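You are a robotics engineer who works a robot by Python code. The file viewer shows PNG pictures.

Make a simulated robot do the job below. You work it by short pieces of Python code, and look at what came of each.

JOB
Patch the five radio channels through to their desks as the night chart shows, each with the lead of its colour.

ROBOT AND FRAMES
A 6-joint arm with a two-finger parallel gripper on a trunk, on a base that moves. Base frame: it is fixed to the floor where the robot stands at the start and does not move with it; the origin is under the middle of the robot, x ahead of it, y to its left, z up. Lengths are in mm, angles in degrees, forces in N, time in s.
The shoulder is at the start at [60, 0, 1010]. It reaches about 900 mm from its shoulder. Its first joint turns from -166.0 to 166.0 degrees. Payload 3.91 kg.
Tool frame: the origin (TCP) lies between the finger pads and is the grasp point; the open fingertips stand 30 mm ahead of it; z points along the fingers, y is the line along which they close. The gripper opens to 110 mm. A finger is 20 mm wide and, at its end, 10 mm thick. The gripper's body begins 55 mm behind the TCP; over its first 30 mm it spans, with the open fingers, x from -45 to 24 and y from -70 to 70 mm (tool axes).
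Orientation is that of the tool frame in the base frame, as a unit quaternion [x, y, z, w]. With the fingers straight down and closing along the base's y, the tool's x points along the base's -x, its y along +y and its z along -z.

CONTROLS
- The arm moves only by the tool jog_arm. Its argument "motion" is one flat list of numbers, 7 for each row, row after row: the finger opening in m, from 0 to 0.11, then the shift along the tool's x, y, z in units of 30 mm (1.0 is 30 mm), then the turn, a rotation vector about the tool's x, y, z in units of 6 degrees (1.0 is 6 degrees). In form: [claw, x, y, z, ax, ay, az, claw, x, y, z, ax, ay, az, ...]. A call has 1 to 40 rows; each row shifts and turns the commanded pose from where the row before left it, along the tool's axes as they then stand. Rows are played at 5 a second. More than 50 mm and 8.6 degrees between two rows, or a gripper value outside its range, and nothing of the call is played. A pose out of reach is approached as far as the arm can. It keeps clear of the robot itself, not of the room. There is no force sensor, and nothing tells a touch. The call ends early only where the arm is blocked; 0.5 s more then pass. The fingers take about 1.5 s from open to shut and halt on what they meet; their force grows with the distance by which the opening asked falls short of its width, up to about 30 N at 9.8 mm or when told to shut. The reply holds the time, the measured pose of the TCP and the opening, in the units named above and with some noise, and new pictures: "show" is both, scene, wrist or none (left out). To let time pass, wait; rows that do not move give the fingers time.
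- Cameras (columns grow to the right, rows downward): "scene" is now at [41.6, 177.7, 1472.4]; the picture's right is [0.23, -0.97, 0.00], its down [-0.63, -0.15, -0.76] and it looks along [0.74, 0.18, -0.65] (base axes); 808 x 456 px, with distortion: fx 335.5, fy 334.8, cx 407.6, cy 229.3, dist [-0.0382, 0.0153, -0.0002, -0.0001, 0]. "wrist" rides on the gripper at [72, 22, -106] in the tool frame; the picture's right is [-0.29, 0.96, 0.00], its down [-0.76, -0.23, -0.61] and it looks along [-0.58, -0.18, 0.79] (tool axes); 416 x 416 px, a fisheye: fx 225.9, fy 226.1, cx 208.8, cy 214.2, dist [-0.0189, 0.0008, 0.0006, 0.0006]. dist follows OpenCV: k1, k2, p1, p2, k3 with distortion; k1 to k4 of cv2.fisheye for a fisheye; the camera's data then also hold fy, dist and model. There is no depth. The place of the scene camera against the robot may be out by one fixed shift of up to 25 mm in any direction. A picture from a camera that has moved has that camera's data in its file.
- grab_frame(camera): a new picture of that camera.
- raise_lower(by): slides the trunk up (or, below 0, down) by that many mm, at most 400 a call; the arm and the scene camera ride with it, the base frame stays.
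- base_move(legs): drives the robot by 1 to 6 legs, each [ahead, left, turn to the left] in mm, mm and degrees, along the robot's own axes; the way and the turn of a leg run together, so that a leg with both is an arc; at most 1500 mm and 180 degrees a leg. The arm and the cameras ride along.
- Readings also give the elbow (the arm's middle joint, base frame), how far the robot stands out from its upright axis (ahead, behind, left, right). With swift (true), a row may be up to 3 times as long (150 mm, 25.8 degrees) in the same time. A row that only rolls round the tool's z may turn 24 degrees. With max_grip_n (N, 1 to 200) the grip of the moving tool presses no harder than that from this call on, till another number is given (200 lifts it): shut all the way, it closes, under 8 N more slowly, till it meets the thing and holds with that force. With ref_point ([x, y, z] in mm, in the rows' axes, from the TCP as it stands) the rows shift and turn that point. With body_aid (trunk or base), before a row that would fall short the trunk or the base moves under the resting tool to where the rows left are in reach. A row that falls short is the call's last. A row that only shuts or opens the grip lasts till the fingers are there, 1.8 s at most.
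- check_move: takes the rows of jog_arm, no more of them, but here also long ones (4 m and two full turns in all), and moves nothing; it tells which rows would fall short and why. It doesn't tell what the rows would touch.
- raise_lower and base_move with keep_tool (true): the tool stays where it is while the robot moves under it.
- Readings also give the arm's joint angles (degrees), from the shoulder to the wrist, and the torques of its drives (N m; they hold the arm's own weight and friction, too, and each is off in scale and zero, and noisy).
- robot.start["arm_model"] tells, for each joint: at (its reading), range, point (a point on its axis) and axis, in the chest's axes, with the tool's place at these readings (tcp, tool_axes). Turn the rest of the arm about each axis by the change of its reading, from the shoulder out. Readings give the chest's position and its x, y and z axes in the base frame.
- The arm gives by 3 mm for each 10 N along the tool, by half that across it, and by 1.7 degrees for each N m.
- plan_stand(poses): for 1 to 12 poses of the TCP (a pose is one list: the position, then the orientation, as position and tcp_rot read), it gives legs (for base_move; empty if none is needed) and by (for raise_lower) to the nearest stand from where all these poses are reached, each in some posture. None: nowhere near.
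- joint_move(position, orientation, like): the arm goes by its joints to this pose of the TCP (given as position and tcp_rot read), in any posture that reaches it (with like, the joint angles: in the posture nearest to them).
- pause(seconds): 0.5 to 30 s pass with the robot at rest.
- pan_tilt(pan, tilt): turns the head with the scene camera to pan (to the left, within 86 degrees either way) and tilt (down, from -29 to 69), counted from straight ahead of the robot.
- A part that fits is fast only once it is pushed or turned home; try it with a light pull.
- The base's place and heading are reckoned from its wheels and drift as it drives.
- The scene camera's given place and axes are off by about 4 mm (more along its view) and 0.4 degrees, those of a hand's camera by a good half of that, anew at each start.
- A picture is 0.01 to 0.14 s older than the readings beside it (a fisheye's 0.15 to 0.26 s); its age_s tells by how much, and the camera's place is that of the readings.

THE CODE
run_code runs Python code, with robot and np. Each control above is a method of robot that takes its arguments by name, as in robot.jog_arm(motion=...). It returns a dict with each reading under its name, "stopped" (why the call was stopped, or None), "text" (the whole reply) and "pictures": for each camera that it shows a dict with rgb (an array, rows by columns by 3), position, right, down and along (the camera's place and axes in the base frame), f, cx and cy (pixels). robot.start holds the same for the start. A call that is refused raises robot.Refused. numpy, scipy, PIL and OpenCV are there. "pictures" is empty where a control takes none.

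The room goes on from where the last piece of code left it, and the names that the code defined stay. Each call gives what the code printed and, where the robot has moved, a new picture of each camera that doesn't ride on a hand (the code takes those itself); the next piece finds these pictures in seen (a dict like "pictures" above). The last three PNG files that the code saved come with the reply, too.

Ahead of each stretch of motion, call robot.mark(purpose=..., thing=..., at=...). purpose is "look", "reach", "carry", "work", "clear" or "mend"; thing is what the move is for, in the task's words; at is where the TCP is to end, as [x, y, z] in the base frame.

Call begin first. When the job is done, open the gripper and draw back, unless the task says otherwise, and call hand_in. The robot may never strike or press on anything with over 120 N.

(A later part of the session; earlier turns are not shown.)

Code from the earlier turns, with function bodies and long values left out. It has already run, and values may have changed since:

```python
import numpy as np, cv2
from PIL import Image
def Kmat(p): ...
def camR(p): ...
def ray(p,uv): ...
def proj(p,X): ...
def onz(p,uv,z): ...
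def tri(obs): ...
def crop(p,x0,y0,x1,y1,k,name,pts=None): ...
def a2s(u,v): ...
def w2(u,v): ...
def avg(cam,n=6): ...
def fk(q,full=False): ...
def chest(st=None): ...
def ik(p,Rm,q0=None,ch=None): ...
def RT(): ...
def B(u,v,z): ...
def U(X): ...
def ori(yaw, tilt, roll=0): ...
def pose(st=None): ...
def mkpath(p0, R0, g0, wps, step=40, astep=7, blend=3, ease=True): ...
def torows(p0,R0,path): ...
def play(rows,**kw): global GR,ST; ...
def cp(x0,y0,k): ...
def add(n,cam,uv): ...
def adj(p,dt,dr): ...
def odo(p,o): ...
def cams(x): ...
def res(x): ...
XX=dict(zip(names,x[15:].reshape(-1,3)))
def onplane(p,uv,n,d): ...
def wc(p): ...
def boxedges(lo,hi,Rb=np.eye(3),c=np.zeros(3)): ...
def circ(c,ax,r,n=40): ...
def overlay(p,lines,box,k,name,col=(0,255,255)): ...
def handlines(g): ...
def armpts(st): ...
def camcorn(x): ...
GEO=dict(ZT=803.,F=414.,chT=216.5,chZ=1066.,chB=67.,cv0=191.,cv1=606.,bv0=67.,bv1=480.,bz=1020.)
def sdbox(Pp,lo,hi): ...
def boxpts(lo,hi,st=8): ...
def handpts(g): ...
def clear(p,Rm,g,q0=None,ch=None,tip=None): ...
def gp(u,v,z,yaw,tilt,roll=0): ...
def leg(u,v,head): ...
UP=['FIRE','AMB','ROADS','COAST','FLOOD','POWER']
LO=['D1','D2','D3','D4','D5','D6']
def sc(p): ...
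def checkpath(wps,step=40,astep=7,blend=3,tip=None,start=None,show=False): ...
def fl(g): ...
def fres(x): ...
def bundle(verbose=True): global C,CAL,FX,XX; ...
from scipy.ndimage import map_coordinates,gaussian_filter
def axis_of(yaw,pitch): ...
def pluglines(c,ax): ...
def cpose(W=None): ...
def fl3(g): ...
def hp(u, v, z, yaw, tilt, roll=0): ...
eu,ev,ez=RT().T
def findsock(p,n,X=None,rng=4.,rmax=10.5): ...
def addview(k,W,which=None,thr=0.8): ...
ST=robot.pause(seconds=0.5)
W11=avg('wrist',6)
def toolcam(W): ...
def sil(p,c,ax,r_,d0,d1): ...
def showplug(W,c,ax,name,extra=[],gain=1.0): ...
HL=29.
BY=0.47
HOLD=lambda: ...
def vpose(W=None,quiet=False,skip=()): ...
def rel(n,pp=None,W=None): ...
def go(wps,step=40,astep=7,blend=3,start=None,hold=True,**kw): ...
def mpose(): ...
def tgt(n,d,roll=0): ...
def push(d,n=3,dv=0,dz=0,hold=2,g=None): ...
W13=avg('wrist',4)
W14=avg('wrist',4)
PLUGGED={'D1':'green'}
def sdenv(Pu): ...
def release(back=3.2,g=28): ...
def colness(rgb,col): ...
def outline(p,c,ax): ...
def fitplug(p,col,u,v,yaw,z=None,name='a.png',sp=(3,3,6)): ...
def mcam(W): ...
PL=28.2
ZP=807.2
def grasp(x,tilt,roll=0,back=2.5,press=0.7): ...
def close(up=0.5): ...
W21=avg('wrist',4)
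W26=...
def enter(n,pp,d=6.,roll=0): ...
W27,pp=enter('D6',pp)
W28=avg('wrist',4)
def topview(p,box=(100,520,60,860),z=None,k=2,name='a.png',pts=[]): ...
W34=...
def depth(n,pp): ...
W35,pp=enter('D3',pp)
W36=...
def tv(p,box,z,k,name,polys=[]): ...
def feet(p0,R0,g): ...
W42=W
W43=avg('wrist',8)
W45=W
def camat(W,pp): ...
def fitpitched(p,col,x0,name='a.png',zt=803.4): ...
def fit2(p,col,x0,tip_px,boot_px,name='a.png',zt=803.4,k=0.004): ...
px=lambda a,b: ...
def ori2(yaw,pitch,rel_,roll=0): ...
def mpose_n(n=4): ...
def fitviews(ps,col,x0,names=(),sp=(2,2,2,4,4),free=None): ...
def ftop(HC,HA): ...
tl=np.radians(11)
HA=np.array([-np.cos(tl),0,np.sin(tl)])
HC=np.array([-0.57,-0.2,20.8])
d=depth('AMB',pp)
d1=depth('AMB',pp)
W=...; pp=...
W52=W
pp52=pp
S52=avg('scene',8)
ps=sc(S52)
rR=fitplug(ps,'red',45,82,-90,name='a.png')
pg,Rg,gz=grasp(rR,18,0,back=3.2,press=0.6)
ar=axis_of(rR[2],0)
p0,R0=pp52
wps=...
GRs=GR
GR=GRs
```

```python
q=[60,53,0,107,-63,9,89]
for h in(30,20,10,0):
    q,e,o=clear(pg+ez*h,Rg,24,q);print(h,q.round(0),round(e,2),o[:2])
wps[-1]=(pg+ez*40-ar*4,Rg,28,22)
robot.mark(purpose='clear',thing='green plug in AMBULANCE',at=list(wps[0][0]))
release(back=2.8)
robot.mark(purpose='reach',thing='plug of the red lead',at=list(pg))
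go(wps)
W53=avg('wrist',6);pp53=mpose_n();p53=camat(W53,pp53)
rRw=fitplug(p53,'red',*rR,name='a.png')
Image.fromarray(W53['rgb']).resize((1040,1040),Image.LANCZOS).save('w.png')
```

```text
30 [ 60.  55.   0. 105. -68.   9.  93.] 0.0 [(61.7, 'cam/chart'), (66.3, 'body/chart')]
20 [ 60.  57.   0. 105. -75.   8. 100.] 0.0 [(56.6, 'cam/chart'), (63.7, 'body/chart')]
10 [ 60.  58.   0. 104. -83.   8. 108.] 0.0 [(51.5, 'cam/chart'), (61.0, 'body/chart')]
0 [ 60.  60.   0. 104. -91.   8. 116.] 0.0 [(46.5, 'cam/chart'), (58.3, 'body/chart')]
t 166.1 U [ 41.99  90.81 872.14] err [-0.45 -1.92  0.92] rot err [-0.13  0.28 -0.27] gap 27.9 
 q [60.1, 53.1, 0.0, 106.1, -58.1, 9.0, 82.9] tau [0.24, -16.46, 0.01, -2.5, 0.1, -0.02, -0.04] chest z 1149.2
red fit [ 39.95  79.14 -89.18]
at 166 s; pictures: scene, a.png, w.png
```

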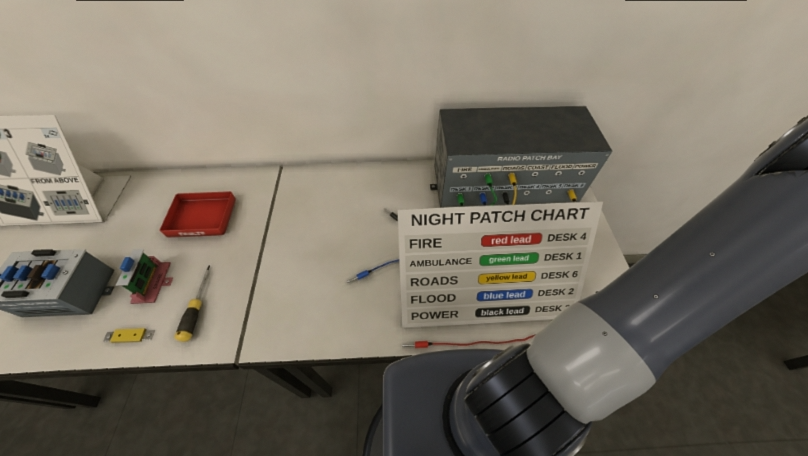

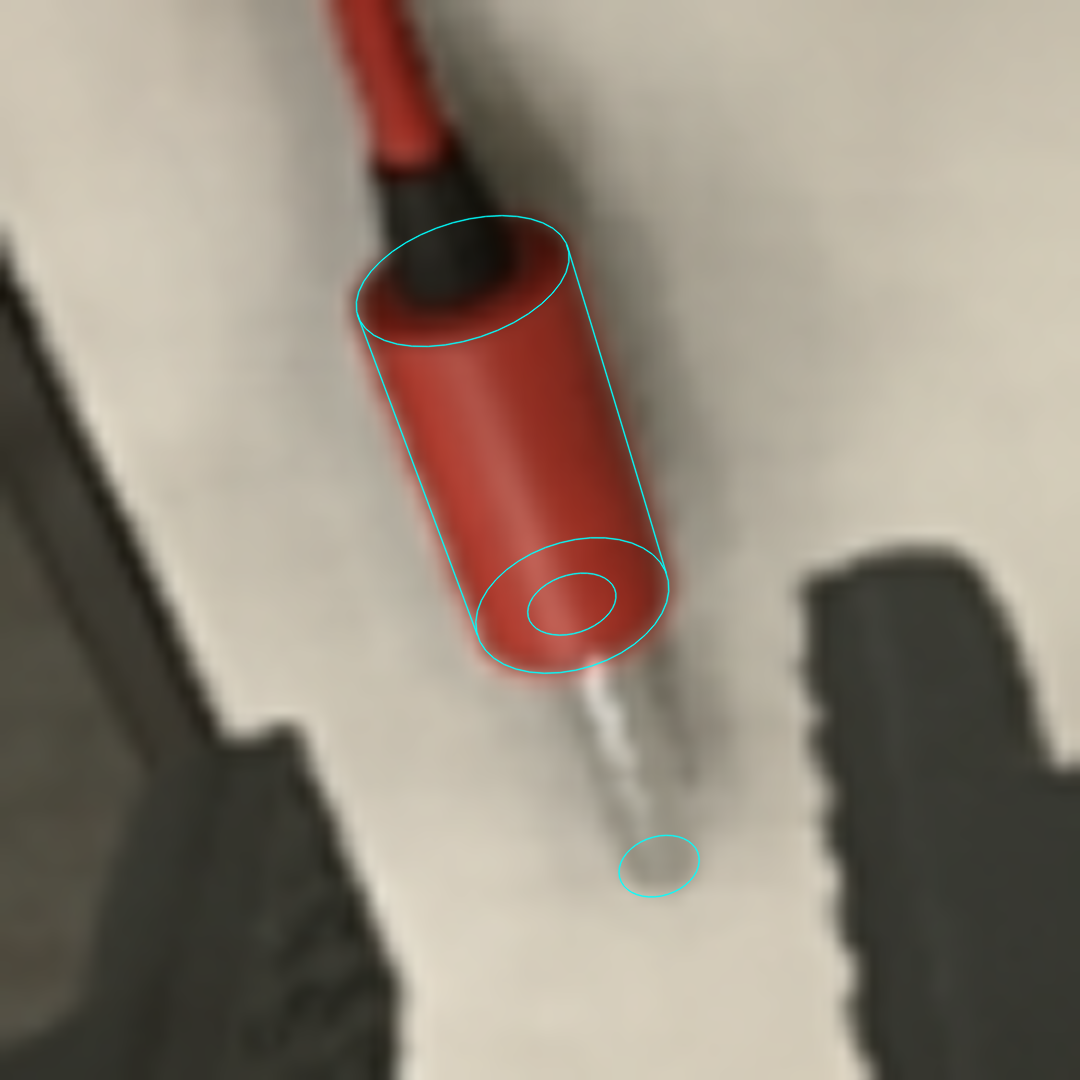

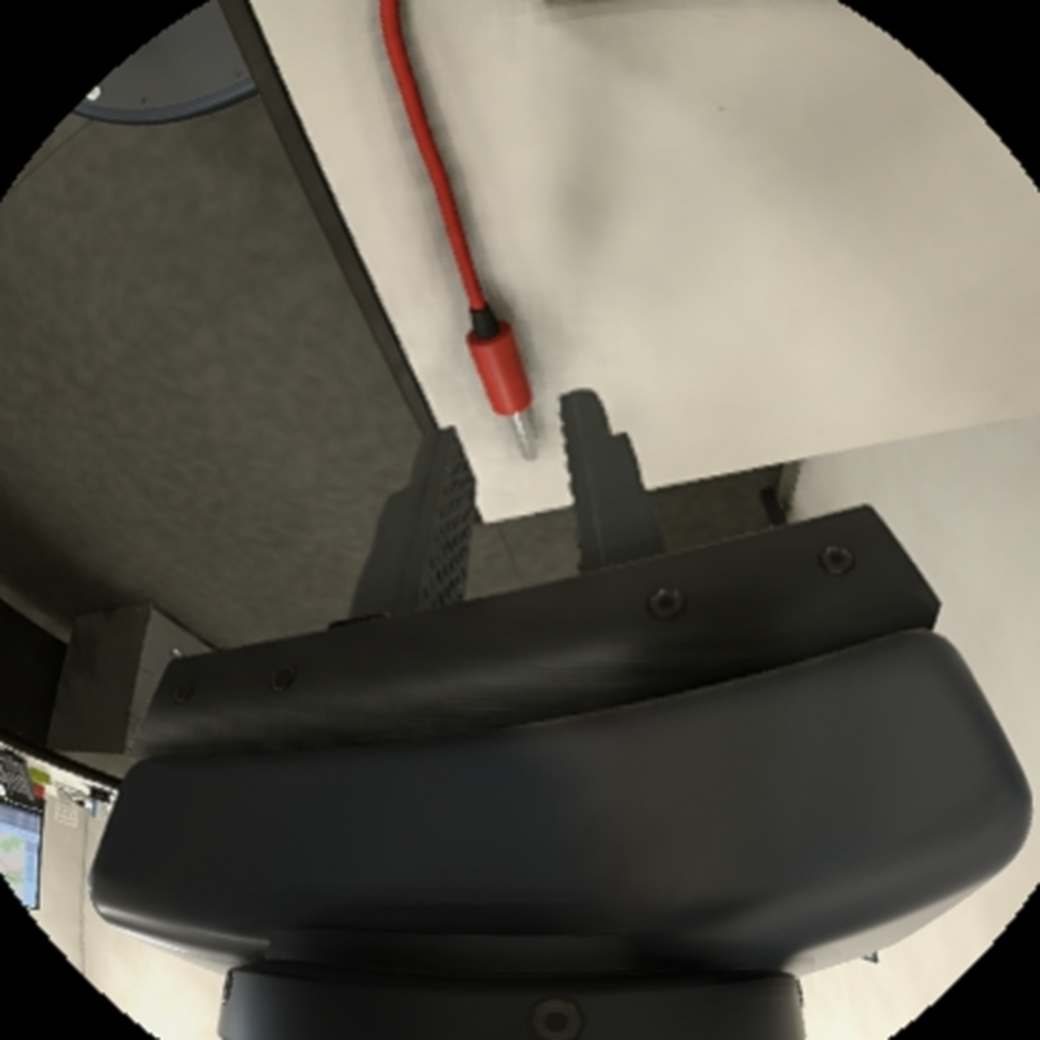

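```python
pg,Rg,gz=grasp(rRw,18,0,back=3.2,press=0.7);print(U(pg),gz)
go([(pg+ez*10,Rg,24,13),(pg,Rg,22,5)],blend=2,start=pp53)
W54=avg('wrist',6);pp54=mpose_n();p54=camat(W54,pp54)
xf=fitplug(p54,'red',*rRw)
print('handle in tool',pp54[1].T@(B(xf[0],xf[1],ZP)-pp54[0]),U(pp54[0]))
```

```text
[ 39.79  90.34 831.12] 25.88896139266118
t 168.0 U [ 37.55  90.59 831.55] err [-2.24  0.25  0.42] rot err [-0.04 -0.42  0.19] gap 22.8 
 q [59.9, 60.0, 0.0, 104.4, -93.5, 8.9, 121.8] tau [-1.47, -16.19, -0.26, -1.65, 0.13, -0.57, 0.07] chest z 1149.3
red fit [ 38.87  80.09 -88.76]
handle in tool [-2.28  1.16 26.42] [ 37.55  90.59 831.55]
at 168 s; pictures: scene, a.png
```

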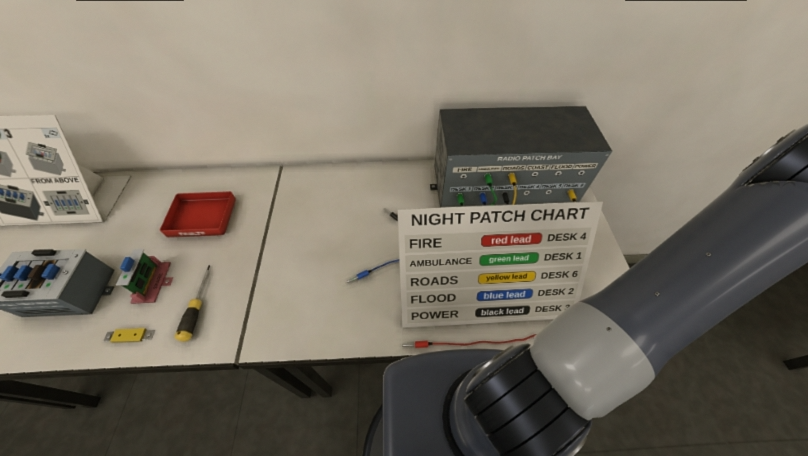

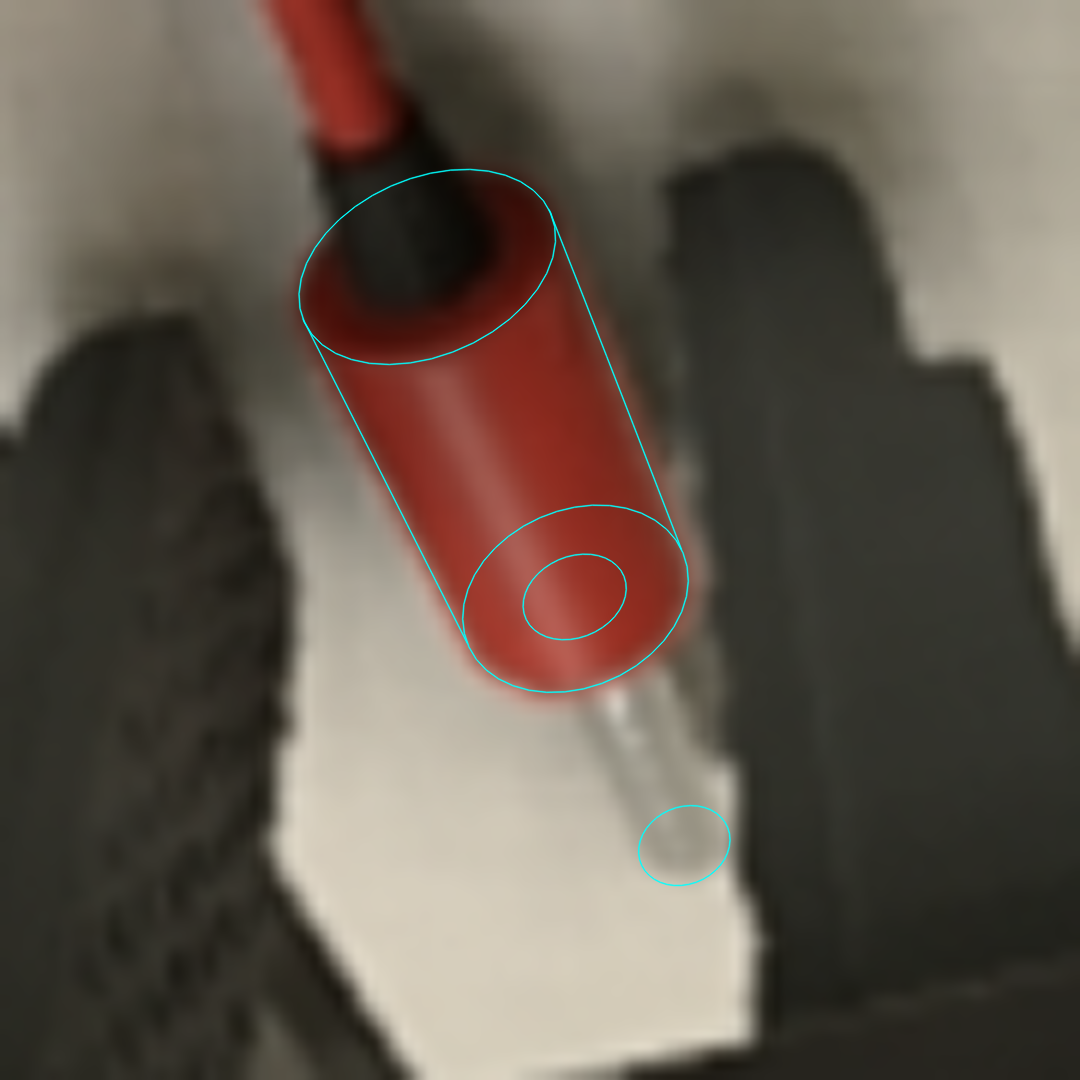

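```python
R1=pp54[1];ar=axis_of(xf[2],0)
t=(R1.T@(-ar*1.4)+[0,1.1,0])/30
play([[0.016,*t,0,0,0],[0,0,0,0,0,0,0],[0,0,0,0,0,0,0]])
pp55=mpose_n();p3,R3=pp55;print('gap',ST['finger_gap'],U(p3),ST['joint torques'])
W55=avg('wrist',6)
ct=R3.T@(B(xf[0],xf[1],ZP)-p3);at=R3.T@ar;print(ct,at,np.degrees(np.arctan2(at[2],-at[0])))
tl=np.radians(18);HA=np.array([-np.cos(tl),0,np.sin(tl)])
HC=np.array([ct[0],-0.2,ct[2]]);GZ=26;TIP=HC+HA*(HL/2+PL)
showplug(W55,HC,HA,'a.png')
wps=[(*gp(40,82,845,-89,18),0,10),(*gp(48,70,940,-87,16),0,25),(*gp(56,35,1100,-83,16),0,40),(*gp(66,-12,1225,-76,18),0,36),(*gp(88,-30,1255,-66,18),0,22)]
checkpath(wps,tip=TIP,show=True)
```

```text
gap 13.7 [ 40.06  91.48 832.14] [-0.78, -15.53, 0.11, -1.06, 0.05, -0.51, -0.04]
[-3.02 -1.29 27.25] [-0.95  0.01  0.31] 18.208260965315606
0 [ 39.74  91.18 833.1 ] [ 59.  60.   0. 104. -89.   9. 118.] [(45.1, 'cam/chart'), (59.1, 'body/chart')]
1 [ 39.75  91.03 837.8 ] [ 59.  59.   0. 105. -86.   9. 115.] [(47.6, 'cam/chart'), (60.5, 'body/chart')]
2 [ 39.78  90.79 845.44] [ 60.  58.   0. 105. -80.   9. 109.] [(51.7, 'cam/chart'), (62.8, 'body/chart')]
3 [ 39.82  90.49 855.11] [ 60.  56.   0. 106. -73.   9. 101.] [(56.8, 'cam/chart'), (65.6, 'body/chart')]
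4 [ 40.22  89.61 867.58] [ 60.  54.   0. 106. -63.  10.  91.] [(63.2, 'cam/chart'), (69.6, 'body/chart')]
5 [ 41.21  87.85 884.34] [ 60.  51.   0. 106. -50.  11.  77.] [(71.6, 'cam/chart'), (75.3, 'body/chart')]
6 [ 42.77  85.21 905.41] [ 60.  48.   0. 106. -37.  14.  64.] [(82.0, 'cam/chart'), (83.2, 'body/chart')]
7 [ 44.71  81.96 929.35] [ 60.  44.   0. 105. -27.  17.  53.] [(92.7, 'body/chart'), (93.9, 'cam/chart')]
8 [ 46.63  77.71 956.09] [ 60.  41.   0. 105. -20.  21.  45.] [(104.3, 'body/chart'), (107.4, 'cam/chart')]
9 [ 48.49  71.93 987.03] [ 61.  37.   0. 103. -16.  27.  39.] [(118.7, 'body/chart'), (123.4, 'cam/chart')]
10 [  50.3    64.63 1022.15] [ 61.  33.   0. 101. -12.  33.  34.] [(135.9, 'body/chart'), (142.0, 'cam/chart')]
11 [  52.08   56.36 1059.97] [ 62.  29.   0.  97. -10.  39.  30.] [(155.0, 'body/chart'), (162.2, 'cam/chart')]
12 [  53.93   47.56 1097.13] [62. 26.  0. 94. -8. 45. 27.] [(174.4, 'body/chart'), (183.9, 'cam/chart')]
13 [  55.95   37.6  1132.72] [63. 25.  0. 89. -7. 51. 23.] [(197.6, 'body/chart'), (209.3, 'cam/chart')]
14 [  58.13   26.49 1166.74] [63. 24.  0. 84. -6. 56. 20.] [(223.6, 'body/chart'), (230.4, 'fing/chart')]
15 [  60.47   14.45 1199.49] [64. 23.  0. 79. -5. 61. 17.] [(249.6, 'fing/chart'), (251.3, 'body/chart')]
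16 [  64.4     2.79 1228.94] [64. 24.  0. 73. -4. 66. 13.] [(268.6, 'fing/chart'), (277.0, 'body/chart')]
17 [  70.79   -8.06 1253.22] [65. 25.  0. 68. -3. 70.  9.] [(285.0, 'fing/chart'), (298.5, 'body/chart')]
18 [  77.54  -16.18 1269.13] [65. 26.  0. 63. -2. 73.  5.] [(296.0, 'fing/chart'), (309.7, 'upper/chart')]
19 [  82.72  -20.87 1276.81] [65. 27.  0. 61. -1. 74.  2.] [(301.2, 'fing/chart'), (309.7, 'upper/chart')]
20 [  84.73  -22.66 1279.73] [65. 27.  0. 60. -0. 75.  1.] [(303.2, 'fing/chart'), (309.7, 'upper/chart')]
rows 21 clear [((45.1, 0), 'cam/chart'), ((59.1, 0), 'body/chart'), ((76.4, 0), 'cam/gus'), ((78.8, 0), 'neck/chart'), ((87.3, 0), 'fing/chart')]
qmin [ 59.  23.   0.  60. -90.   9.   1.] qmax [ 65.  60.   0. 106.  -0.  75. 119.] dq [ 1.  4.  0.  6. 13.  6. 14.]
at 169 s; pictures: scene, a.png
```

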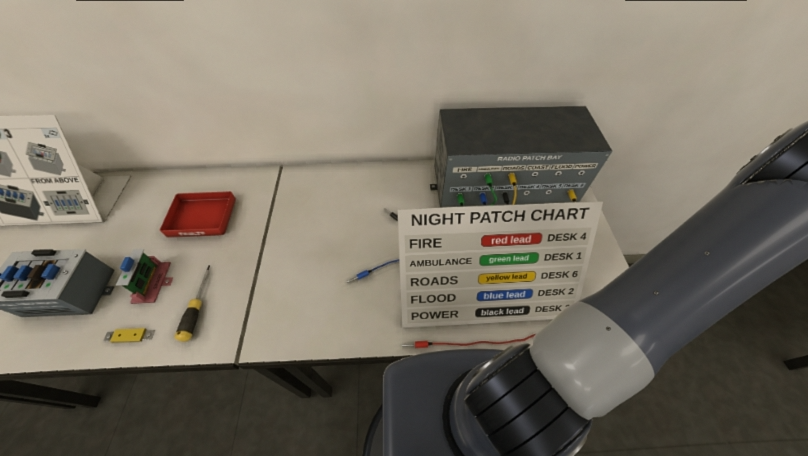

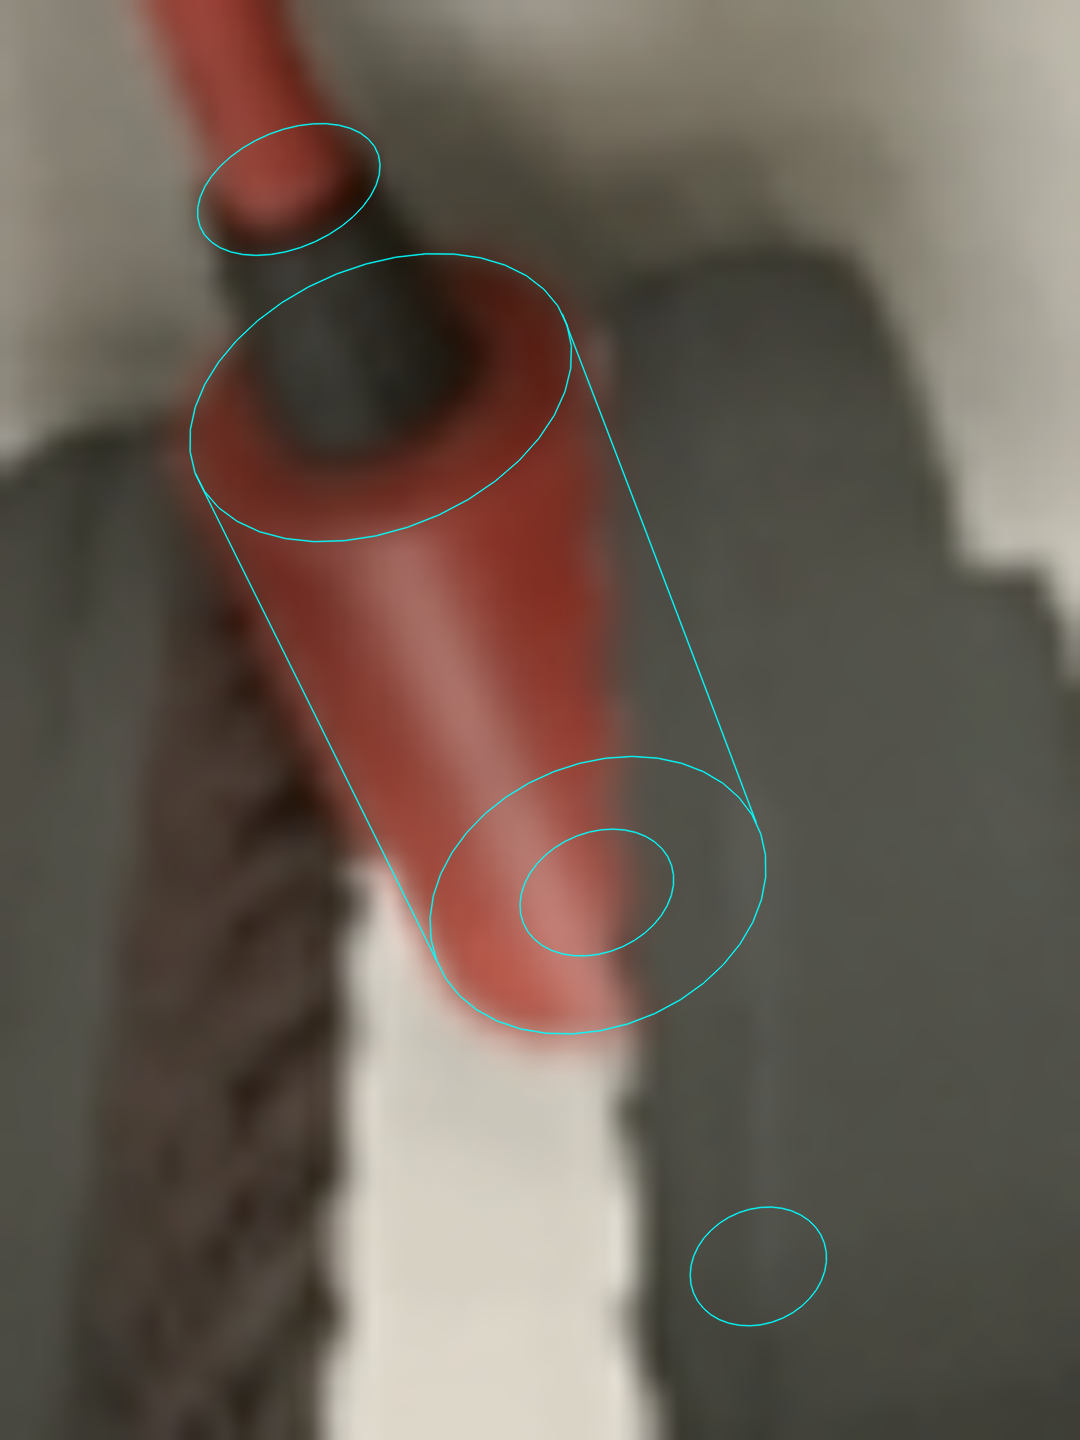

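```python
HC=np.array([-3.2,-0.2,27.0]);TIP=HC+HA*(HL/2+PL)
robot.mark(purpose='carry',thing='red lead plug to DESK 4',at=list(tgt('D4',-7,6)[0]))
go(wps)
S56=avg('scene',6);W56=avg('wrist',4)
Image.fromarray(W56['rgb']).resize((1040,1040),Image.LANCZOS).save('w.png')
topview(sc(S56),(-40,420,-60,660),ZP,2,'b.png')
```

```text
t 174.4 U [  85.29  -23.21 1277.04] err [ 0.56 -0.55 -2.68] rot err [-0.01  0.18 -0.17] gap 13.7 
 q [64.9, 27.6, 0.0, 59.6, -0.3, 75.0, 1.1] tau [-0.35, -16.33, -0.18, -7.78, 0.04, -0.26, 0.04] chest z 1149.2
at 174 s; pictures: scene, w.png, b.png
```

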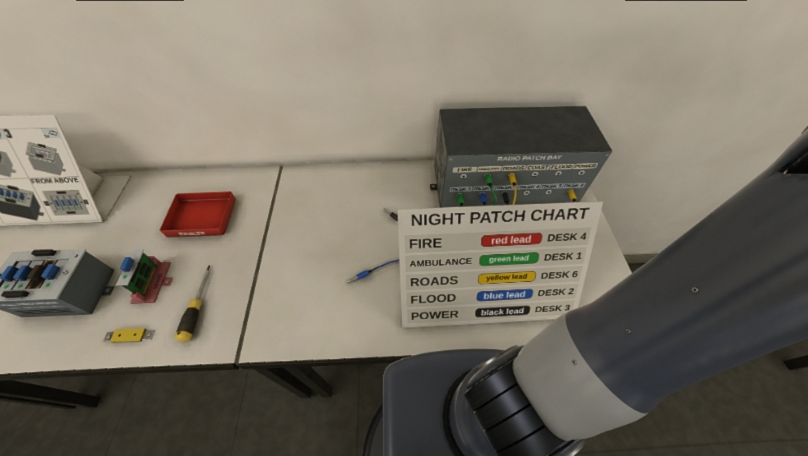

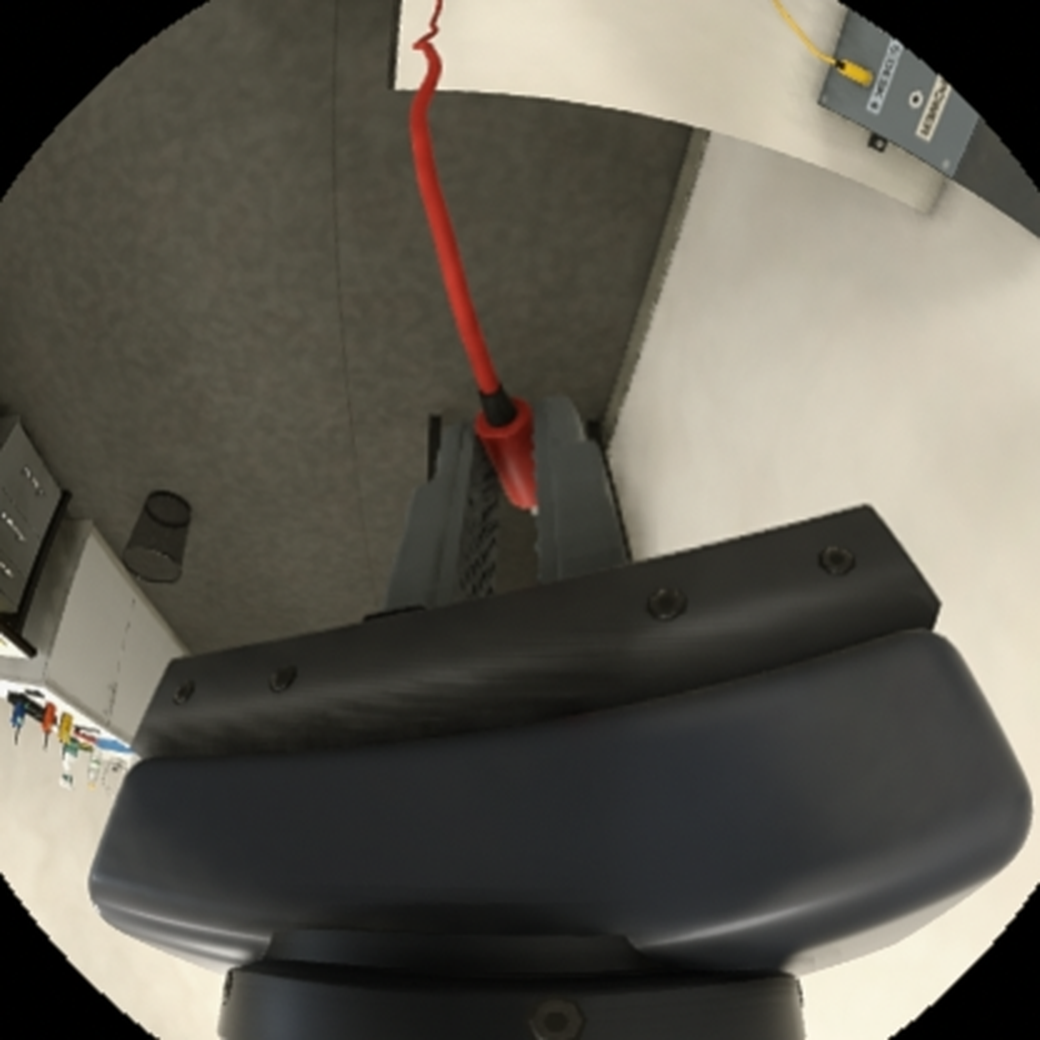

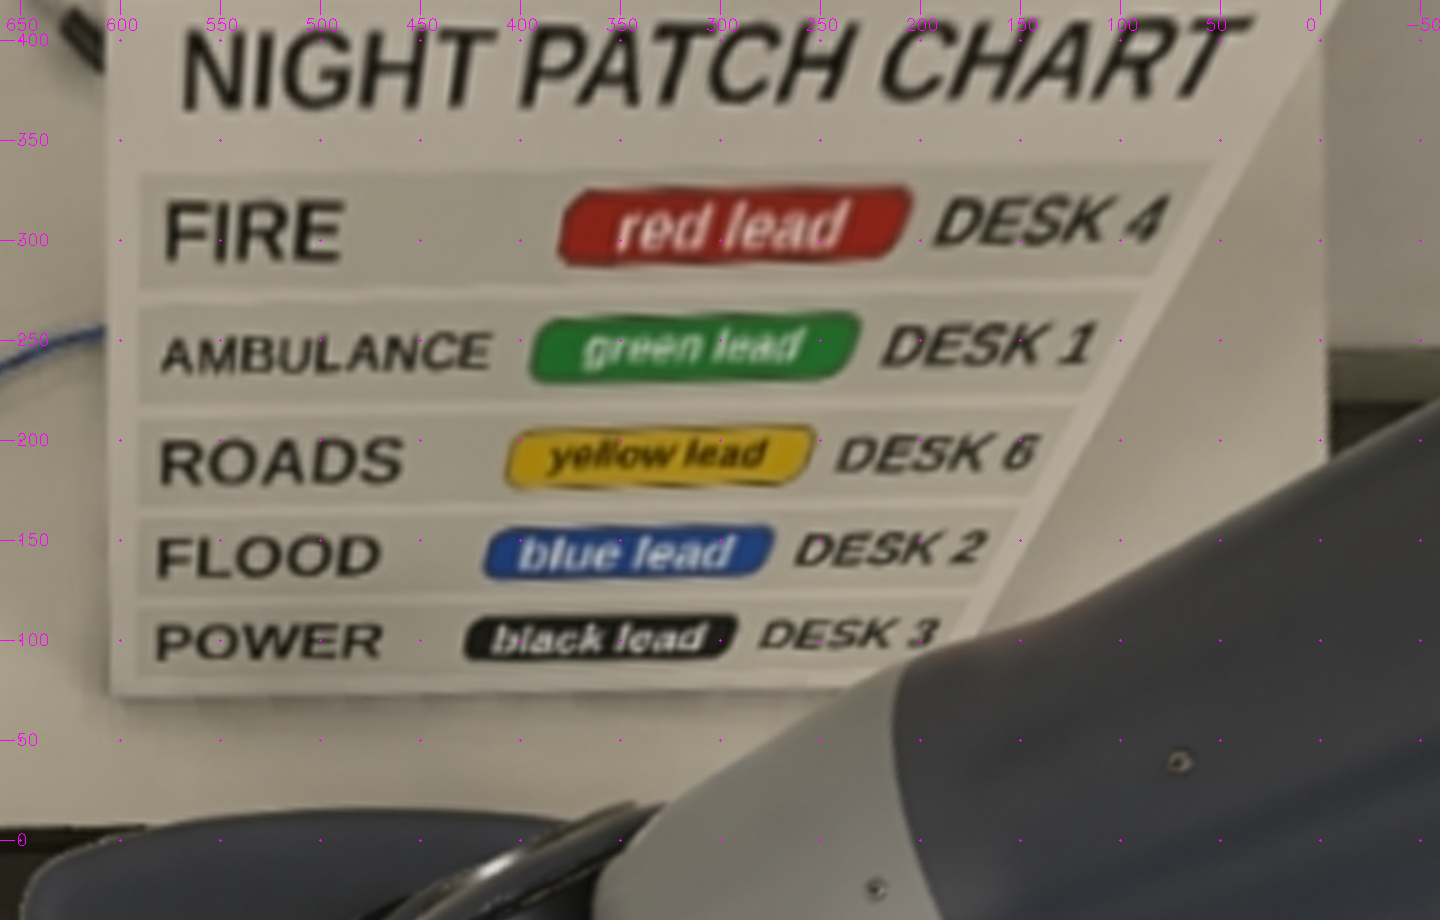

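```python
print(U(onz(mcam(W56),np.array([175.,0]),807)))
wps=[(*gp(190,-15,1255,-42,18),0,30),(*gp(275,45,1232,-22,18),0,30),(*gp(335,100,1125,-8,15),0,38),(*gp(360,145,990,0,11),0,36),(*gp(362,205,912,0.5,15,4),0,25),(*tgt('D4',-14,6),0,18),(*tgt('D4',-7,6),0,7)]
checkpath(wps,tip=TIP,show=True)
```

```text
[ 42.74  80.61 807.  ]
0 [  90.13  -22.56 1277.05] [64. 28.  0. 59. -0. 75.  0.] [(299.1, 'fing/chart'), (309.5, 'upper/chart')]
1 [ 104.13  -20.63 1277.45] [63. 28.  0. 58.  1. 75. -2.] [(292.3, 'fing/chart'), (309.5, 'upper/chart')]
2 [ 126.89  -17.49 1278.1 ] [61. 30.  0. 56.  2. 76. -6.] [(282.4, 'fing/chart'), (297.2, 'body/gus')]
3 [ 155.04  -12.82 1278.46] [ 59.  32.   0.  53.   3.  77. -10.] [(271.5, 'fing/chart'), (280.6, 'body/gus')]
4 [ 181.89   -4.63 1276.76] [ 57.  33.   0.  51.   4.  78. -14.] [(259.3, 'fing/chart'), (262.2, 'body/gus')]
5 [ 207.23    7.38 1272.79] [ 54.  34.   0.  50.   6.  78. -18.] [(241.6, 'body/gus'), (245.5, 'fing/chart')]
6 [ 231.17   22.91 1266.74] [ 52.  35.   0.  50.   7.  78. -22.] [(218.8, 'body/gus'), (230.3, 'fing/chart')]
7 [ 253.58   38.93 1255.96] [ 50.  36.   0.  51.   7.  77. -25.] [(200.4, 'body/gus'), (213.8, 'fing/chart')]
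8 [ 273.96   54.49 1238.14] [ 47.  37.   0.  52.   8.  75. -28.] [(193.4, 'body/gus'), (194.6, 'fing/chart')]
9 [ 292.29   69.57 1213.18] [ 45.  39.   0.  54.   8.  73. -30.] [(173.2, 'fing/chart'), (184.0, 'pin/bay')]
10 [ 308.87   84.19 1183.41] [ 43.  40.   0.  56.   8.  70. -32.] [(148.6, 'pin/bay'), (151.7, 'fing/chart')]
11 [ 322.59   97.72 1152.66] [ 41.  42.   0.  57.   8.  67. -34.] [(114.1, 'pin/bay'), (135.0, 'fing/chart')]
12 [ 333.17  110.06 1120.92] [ 39.  45.   0.  59.   8.  64. -36.] [(80.2, 'pin/bay'), (104.5, 'fing/bay')]
13 [ 340.62  121.2  1088.21] [ 38.  47.   0.  61.   8.  61. -37.] [(47.7, 'pin/bay'), (78.0, 'fing/bay')]
14 [ 346.98  132.11 1055.61] [ 37.  50.   0.  62.   8.  58. -38.] [(22.0, 'pin/bay'), (60.2, 'fing/bay')]
15 [ 351.68  143.99 1026.39] [ 35.  52.   0.  64.   8.  55. -39.] [(16.2, 'pin/bay'), (54.0, 'cam/chart')]
16 [ 354.39  157.05 1001.26] [ 34.  53.   0.  66.   9.  52. -39.] [(13.4, 'pin/bay'), (31.2, 'cam/chart')]
17 [355.15 171.25 980.12] [ 34.  54.   0.  68.  11.  48. -40.] [(11.0, 'cam/chart'), (12.2, 'pin/bay')]
18 [355.21 185.78 960.62] [ 33.  55.   0.  70.  14.  45. -42.] [(4.7, 'cam/chart'), (11.7, 'pin/bay')]
19 [355.23 199.57 942.82] [ 32.  56.   0.  73.  17.  41. -43.] [(11.2, 'pin/bay'), (13.3, 'cam/chart')]
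20 [355.21 212.51 927.03] [ 31.  57.   0.  74.  19.  38. -45.] [(10.7, 'pin/bay'), (21.0, 'cam/chart')]
21 [355.18 224.54 913.28] [ 31.  58.   0.  76.  22.  36. -47.] [(10.3, 'pin/bay'), (27.7, 'cam/chart')]
22 [356.53 233.9  902.88] [ 30.  59.   0.  77.  25.  34. -49.] [(8.7, 'pin/bay'), (29.8, 'cam/gus')]
23 [358.64 239.63 896.52] [ 29.  60.   0.  77.  26.  33. -50.] [(6.4, 'pin/bay'), (24.6, 'body/ROADS')]
24 [360.75 241.79 894.13] [ 29.  60.   0.  77.  26.  32. -50.] [(4.2, 'pin/bay'), (21.3, 'body/ROADS')]
25 [362.04 241.8  894.13] [ 29.  60.   0.  77.  26.  32. -50.] [(2.9, 'pin/bay'), (21.0, 'body/ROADS')]
rows 26 clear [((2.9, 25), 'pin/bay'), ((4.7, 18), 'cam/chart'), ((21.0, 25), 'body/ROADS'), ((26.4, 24), 'cam/gus'), ((30.1, 24), 'fore/gus')]
qmin [ 29.  28.   0.  50.  -0.  32. -50.] qmax [65. 60.  0. 77. 26. 78.  1.] dq [2. 3. 0. 3. 3. 4. 5.]
at 174 s; pictures: none, as the robot has not moved
```

```python
wps=[(*gp(190,-15,1255,-42,18),0,30),(*gp(275,42,1232,-22,18),0,30),(*gp(338,92,1115,-8,15),0,38),(*gp(361,128,985,0,11),0,36),(*gp(363,172,918,0.5,13,2),0,28),(*gp(362,220,893,0.5,16,5),0,22),(*tgt('D4',-13,6),0,16),(*tgt('D4',-7,6),0,6)]
checkpath(wps,tip=TIP)
```

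```text
rows 26 clear [((2.9, 25), 'pin/bay'), ((9.6, 17), 'cam/chart'), ((21.0, 25), 'body/ROADS'), ((26.5, 24), 'cam/gus'), ((30.2, 24), 'fore/gus')]
qmin [ 29.  28.   0.  50.  -0.  32. -50.] qmax [65. 60.  0. 77. 26. 78.  1.] dq [2. 3. 0. 3. 3. 4. 5.]
at 174 s; pictures: none, as the robot has not moved
```

```python
wps[3]=(*gp(361,120,985,0,11),0,36);wps[4]=(*gp(363,166,916,0.5,13,2),0,28)
checkpath(wps,tip=TIP)
go(wps)
W=avg('wrist',8);W57=W
pp=rel('D4',W=W)
Image.fromarray(W['rgb']).resize((1040,1040),Image.LANCZOS).save('w.png')
showplug(W,HC,HA,'a.png')
```

```text
rows 26 clear [((2.9, 25), 'pin/bay'), ((11.8, 17), 'cam/chart'), ((21.0, 25), 'body/ROADS'), ((26.5, 24), 'cam/gus'), ((30.2, 24), 'fore/gus')]
qmin [ 29.  28.   0.  50.  -0.  32. -50.] qmax [65. 60.  0. 77. 26. 78.  1.] dq [3. 3. 0. 3. 3. 4. 5.]
t 180.5 U [365.4  242.06 895.12] err [3.37 0.26 0.98] rot err [-0.11 -0.33 -0.12] gap 13.7 
 q [29.2, 60.4, 0.0, 76.6, 26.8, 32.6, -50.2] tau [-0.17, -20.66, -0.23, -4.74, 0.31, -0.13, 0.06] chest z 1149.7
too few sockets
tip-D4 [-3.35  0.54  2.07] yaw 0.05 pitch 0.39
at 181 s; pictures: scene, w.png, a.png
```

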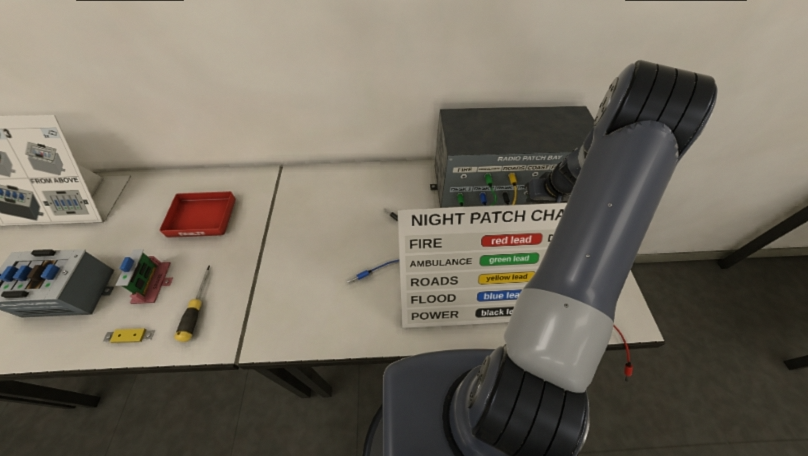

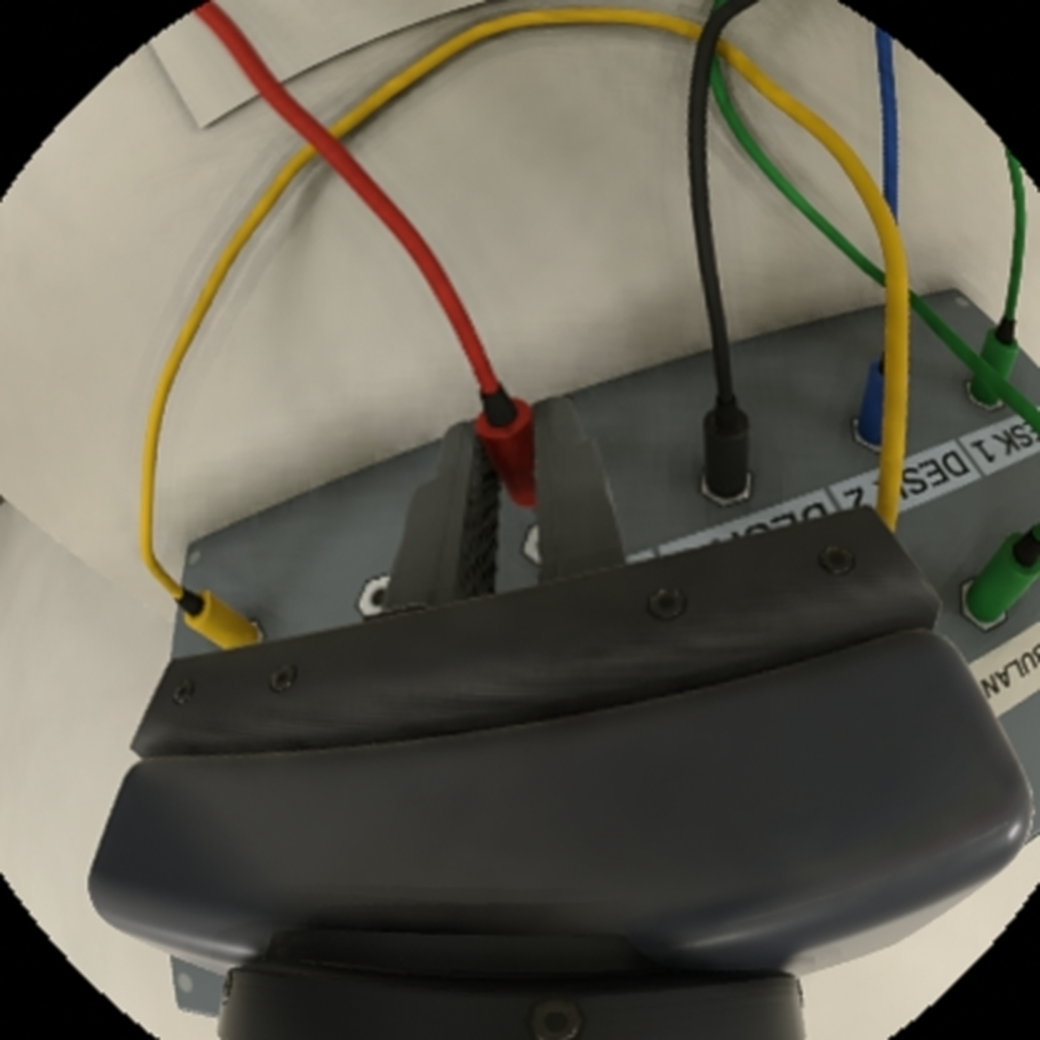

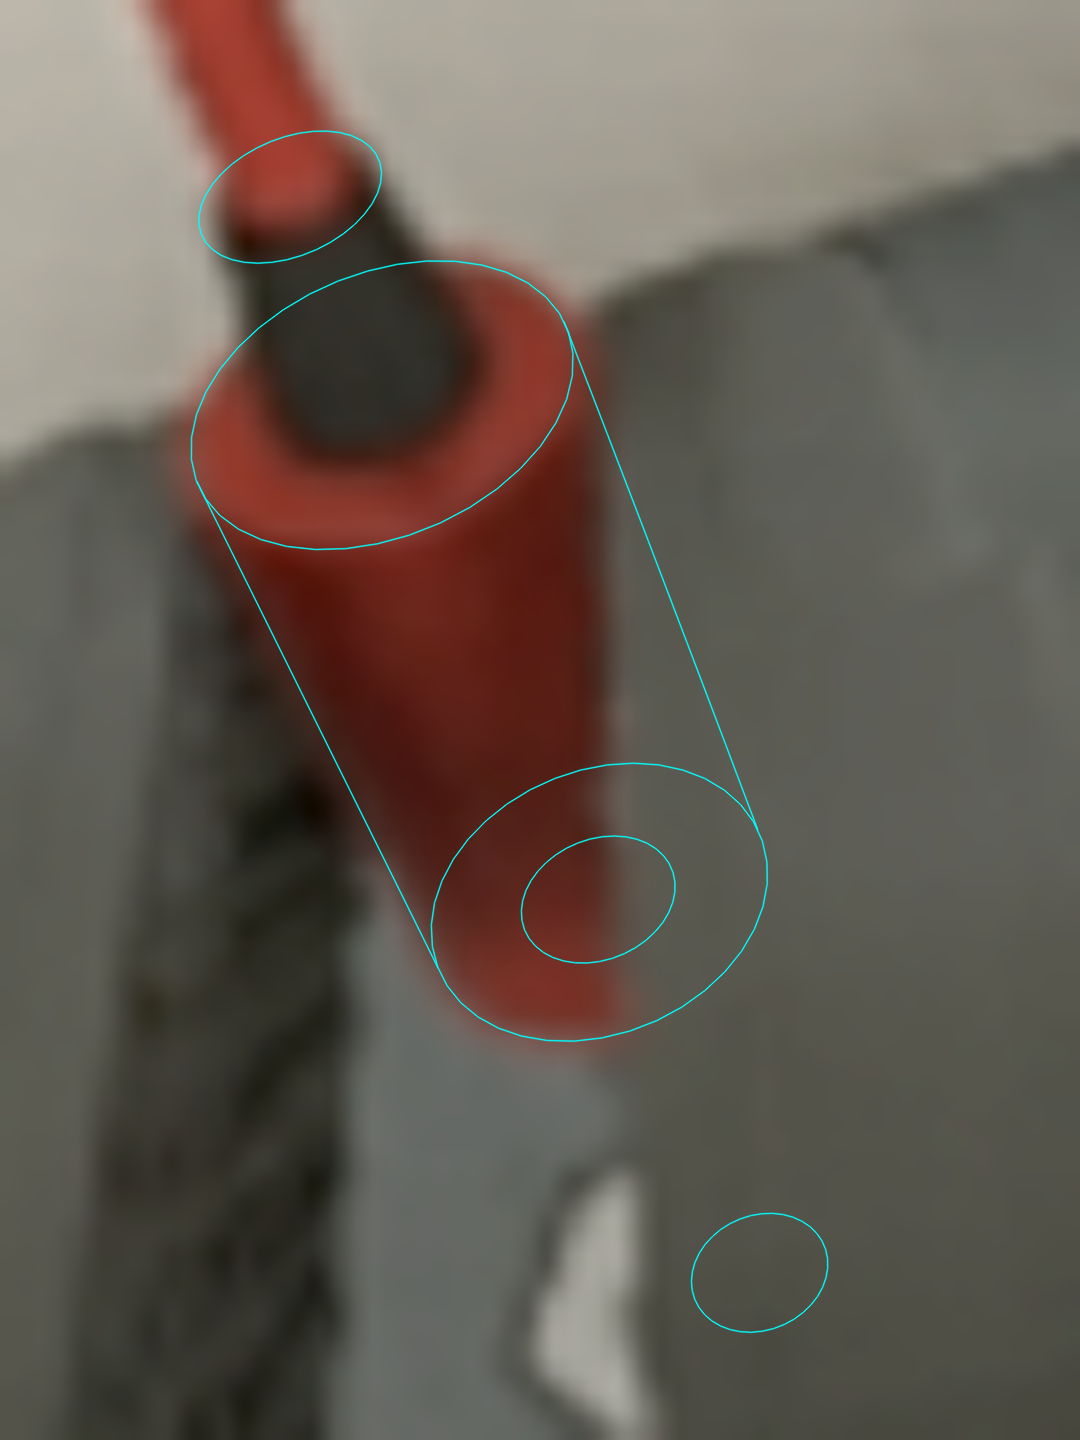

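```python
print({k:U(v_).round(2) for k,v_ in XX.items()},GEO)
S57=avg('scene',8)
Image.fromarray(S57['rgb'][290:410,570:690]).resize((960,960),Image.BICUBIC).save('a.png')
```

```text
{'chTL': array([ 221.77,  610.13, 1063.79]), 'chTR': array([ 227.71,  192.23, 1063.88]), 'chBL': array([ 72.24, 607.36, 808.02]), 'chBR': array([ 75.18, 192.9 , 811.37]), 'bayBackL': array([ 608.7 ,  486.29, 1016.84]), 'bayBackR': array([ 612.63,   71.41, 1016.85]), 'bayFR': array([ 426.45,   69.28, 1017.02]), 'bayFL': array([ 422.29,  484.87, 1016.79]), 'FIRE': array([421.59, 435.51, 944.2 ]), 'POWER': array([424.21, 117.5 , 944.19]), 'corner': array([ 11.94,  -3.8 , 803.21]), 'redR': array([ 44.35,  80.3 , 806.94]), 'yel': array([287.26, 911.6 , 807.12]), 'blue2': array([543.84, 841.57, 807.2 ]), 'green': array([388.43, 729.8 , 807.09]), 'black': array([319.45, 734.61, 806.91]), 'AMB': array([422.09, 371.89, 944.21]), 'ROADS': array([422.59, 308.28, 944.22]), 'COAST': array([423.11, 244.68, 944.22]), 'FLOOD': array([423.65, 181.09, 944.2 ]), 'D1': array([421.62, 435.47, 869.58]), 'D2': array([422.09, 371.88, 869.56]), 'D3': array([422.58, 308.29, 869.54]), 'D4': array([423.1 , 244.69, 869.56]), 'D5': array([423.64, 181.08, 869.56]), 'D6': array([424.19, 117.48, 869.57]), 'bayBL': array([421.66, 484.18, 802.92]), 'redL': array([ 30.42, 566.  , 807.09]), 'blue1': array([ 59.91, 837.73, 807.11]), 'yelR': array([293.11, 427.1 , 807.09]), 'blackR': array([334.13, 249.42, 807.13]), 'greenR': array([392.36, 243.96, 807.08]), 'plateL': array([262.31, 612.  , 800.21]), 'gusL': array([253.34, 526.46, 802.99])} {'ZT': 800.5, 'F': 423.0, 'chT': 225.0, 'chZ': 1064.0, 'chB': 73.0, 'cv0': 192.0, 'cv1': 610.0, 'bv0': 69.0, 'bv1': 484.6, 'bz': 1017.5}
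at 182 s; pictures: a.png
```

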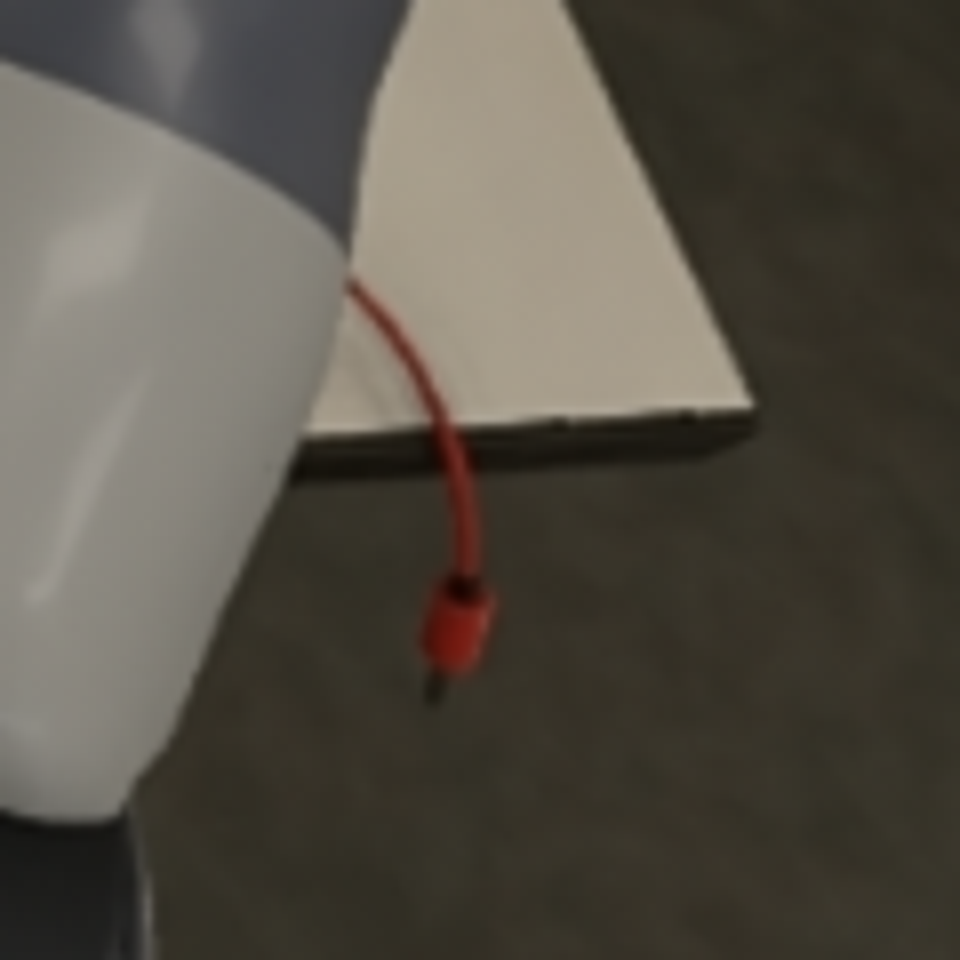

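```python
HM=np.zeros((1040,1040),np.uint8)
for poly in ([(385,610),(410,487),(435,478),(442,432),(465,420),(480,422),(498,490),(495,595)],[(533,400),(562,396),(577,410),(585,442),(604,441),(626,565),(537,585)],[(475,415),(480,385),(515,385),(535,405),(537,510),(510,505),(497,490)],[(130,750),(172,658),(365,622),(367,616),(385,608),(495,594),(626,562),(868,505),(941,605),(935,630),(1000,710),(1035,800),(1035,1039),(90,1039),(88,880)]):
    cv2.fillPoly(HM,[np.array(poly,np.int32)],1)
HM[np.hypot(*(np.indices((1040,1040))-np.array([535,522])[:,None,None]))>560]=1
HM=cv2.dilate(HM,np.ones((7,7),np.uint8))
def occl(p,plugged):
    M=HM.copy()
    for n in plugged:
        ax=axis_of(BY,0);pts=np.r_[circ(XX[n],ax,7.0,24),circ(XX[n]-ax*29,ax,7.0,24),circ(XX[n]-ax*40,ax,4,12)]
        uv=(proj(p,pts)+0.5)*2.5-0.5
        if np.abs(uv).max()<3000:
            m=np.zeros_like(M);cv2.fillConvexPoly(m,cv2.convexHull(uv.astype(np.float32)).round().astype(np.int32),1);M|=cv2.dilate(m,np.ones((5,5),np.uint8))
    rgb=p['rgb'].astype(float);sat=(rgb.max(2)-rgb.min(2))/(rgb.max(2)+10)
    M|=cv2.dilate(cv2.resize((sat>0.36).astype(np.uint8),(1040,1040),interpolation=cv2.INTER_NEAREST),np.ones((4,4),np.uint8))
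    return M
gg=np.arange(-15,15.01,0.25);GV,GZm=np.meshgrid(gg,gg)
def patch(p,n,M):
    uv=proj(p,XX[n]+GV.reshape(-1,1)*ev+GZm.reshape(-1,1)*ez)
    I=map_coordinates(p['rgb'].astype(float).mean(2),[uv[:,1],uv[:,0]],order=3,mode='nearest').reshape(GV.shape)
    m=map_coordinates(M,[(uv[:,1]+.5)*2.5-.5,(uv[:,0]+.5)*2.5-.5],order=0,mode='constant',cval=1).reshape(GV.shape)==0
    return I,m
REF={n:[] for n in LO+UP};RR=np.hypot(GV,GZm)
for Wr,pl in((W11,[]),(W13,[]),(W14,[]),(W21,['D1']),(W26,['D1']),(W27,['D1']),(W28,['D1']),(W34,['D1','D6']),(W35,['D1','D6']),(W36,['D1','D6']),(W42,['D1','D6','D3']),(W43,['D1','D6','D3','ROADS']),(W45,['D1','D6','D3','ROADS']),(W52,['D1','D6','D3','ROADS','D2','AMB'])):
    p=camat(Wr,vpose(Wr,quiet=True));M=occl(p,pl)
    for n in LO+UP:
        if n in pl: continue
        f=findsock(p,n)
        if f is None or f[3]<0.88 or np.hypot(f[1],f[2])>0.5: continue
        I,m=patch(p,n,M)
        if m[RR<10.5].mean()>0.97: d=XX[n]-p['position'];REF[n].append((d/np.linalg.norm(d),np.linalg.norm(d),I))
print({n:len(v_) for n,v_ in REF.items()})
rows=[np.hstack([np.clip(r_[2][::-1,::-1]*1.3,0,255) for r_ in REF[n][:8]]+[np.zeros((121,121))]*(8-len(REF[n][:8]))) for n in LO+UP]
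Image.fromarray(np.vstack(rows).astype(np.uint8)).save('a.png')
```

```text
{'D1': 0, 'D2': 5, 'D3': 5, 'D4': 11, 'D5': 13, 'D6': 2, 'FIRE': 4, 'AMB': 1, 'ROADS': 0, 'COAST': 4, 'FLOOD': 5, 'POWER': 5}
at 182 s; pictures: a.png
```

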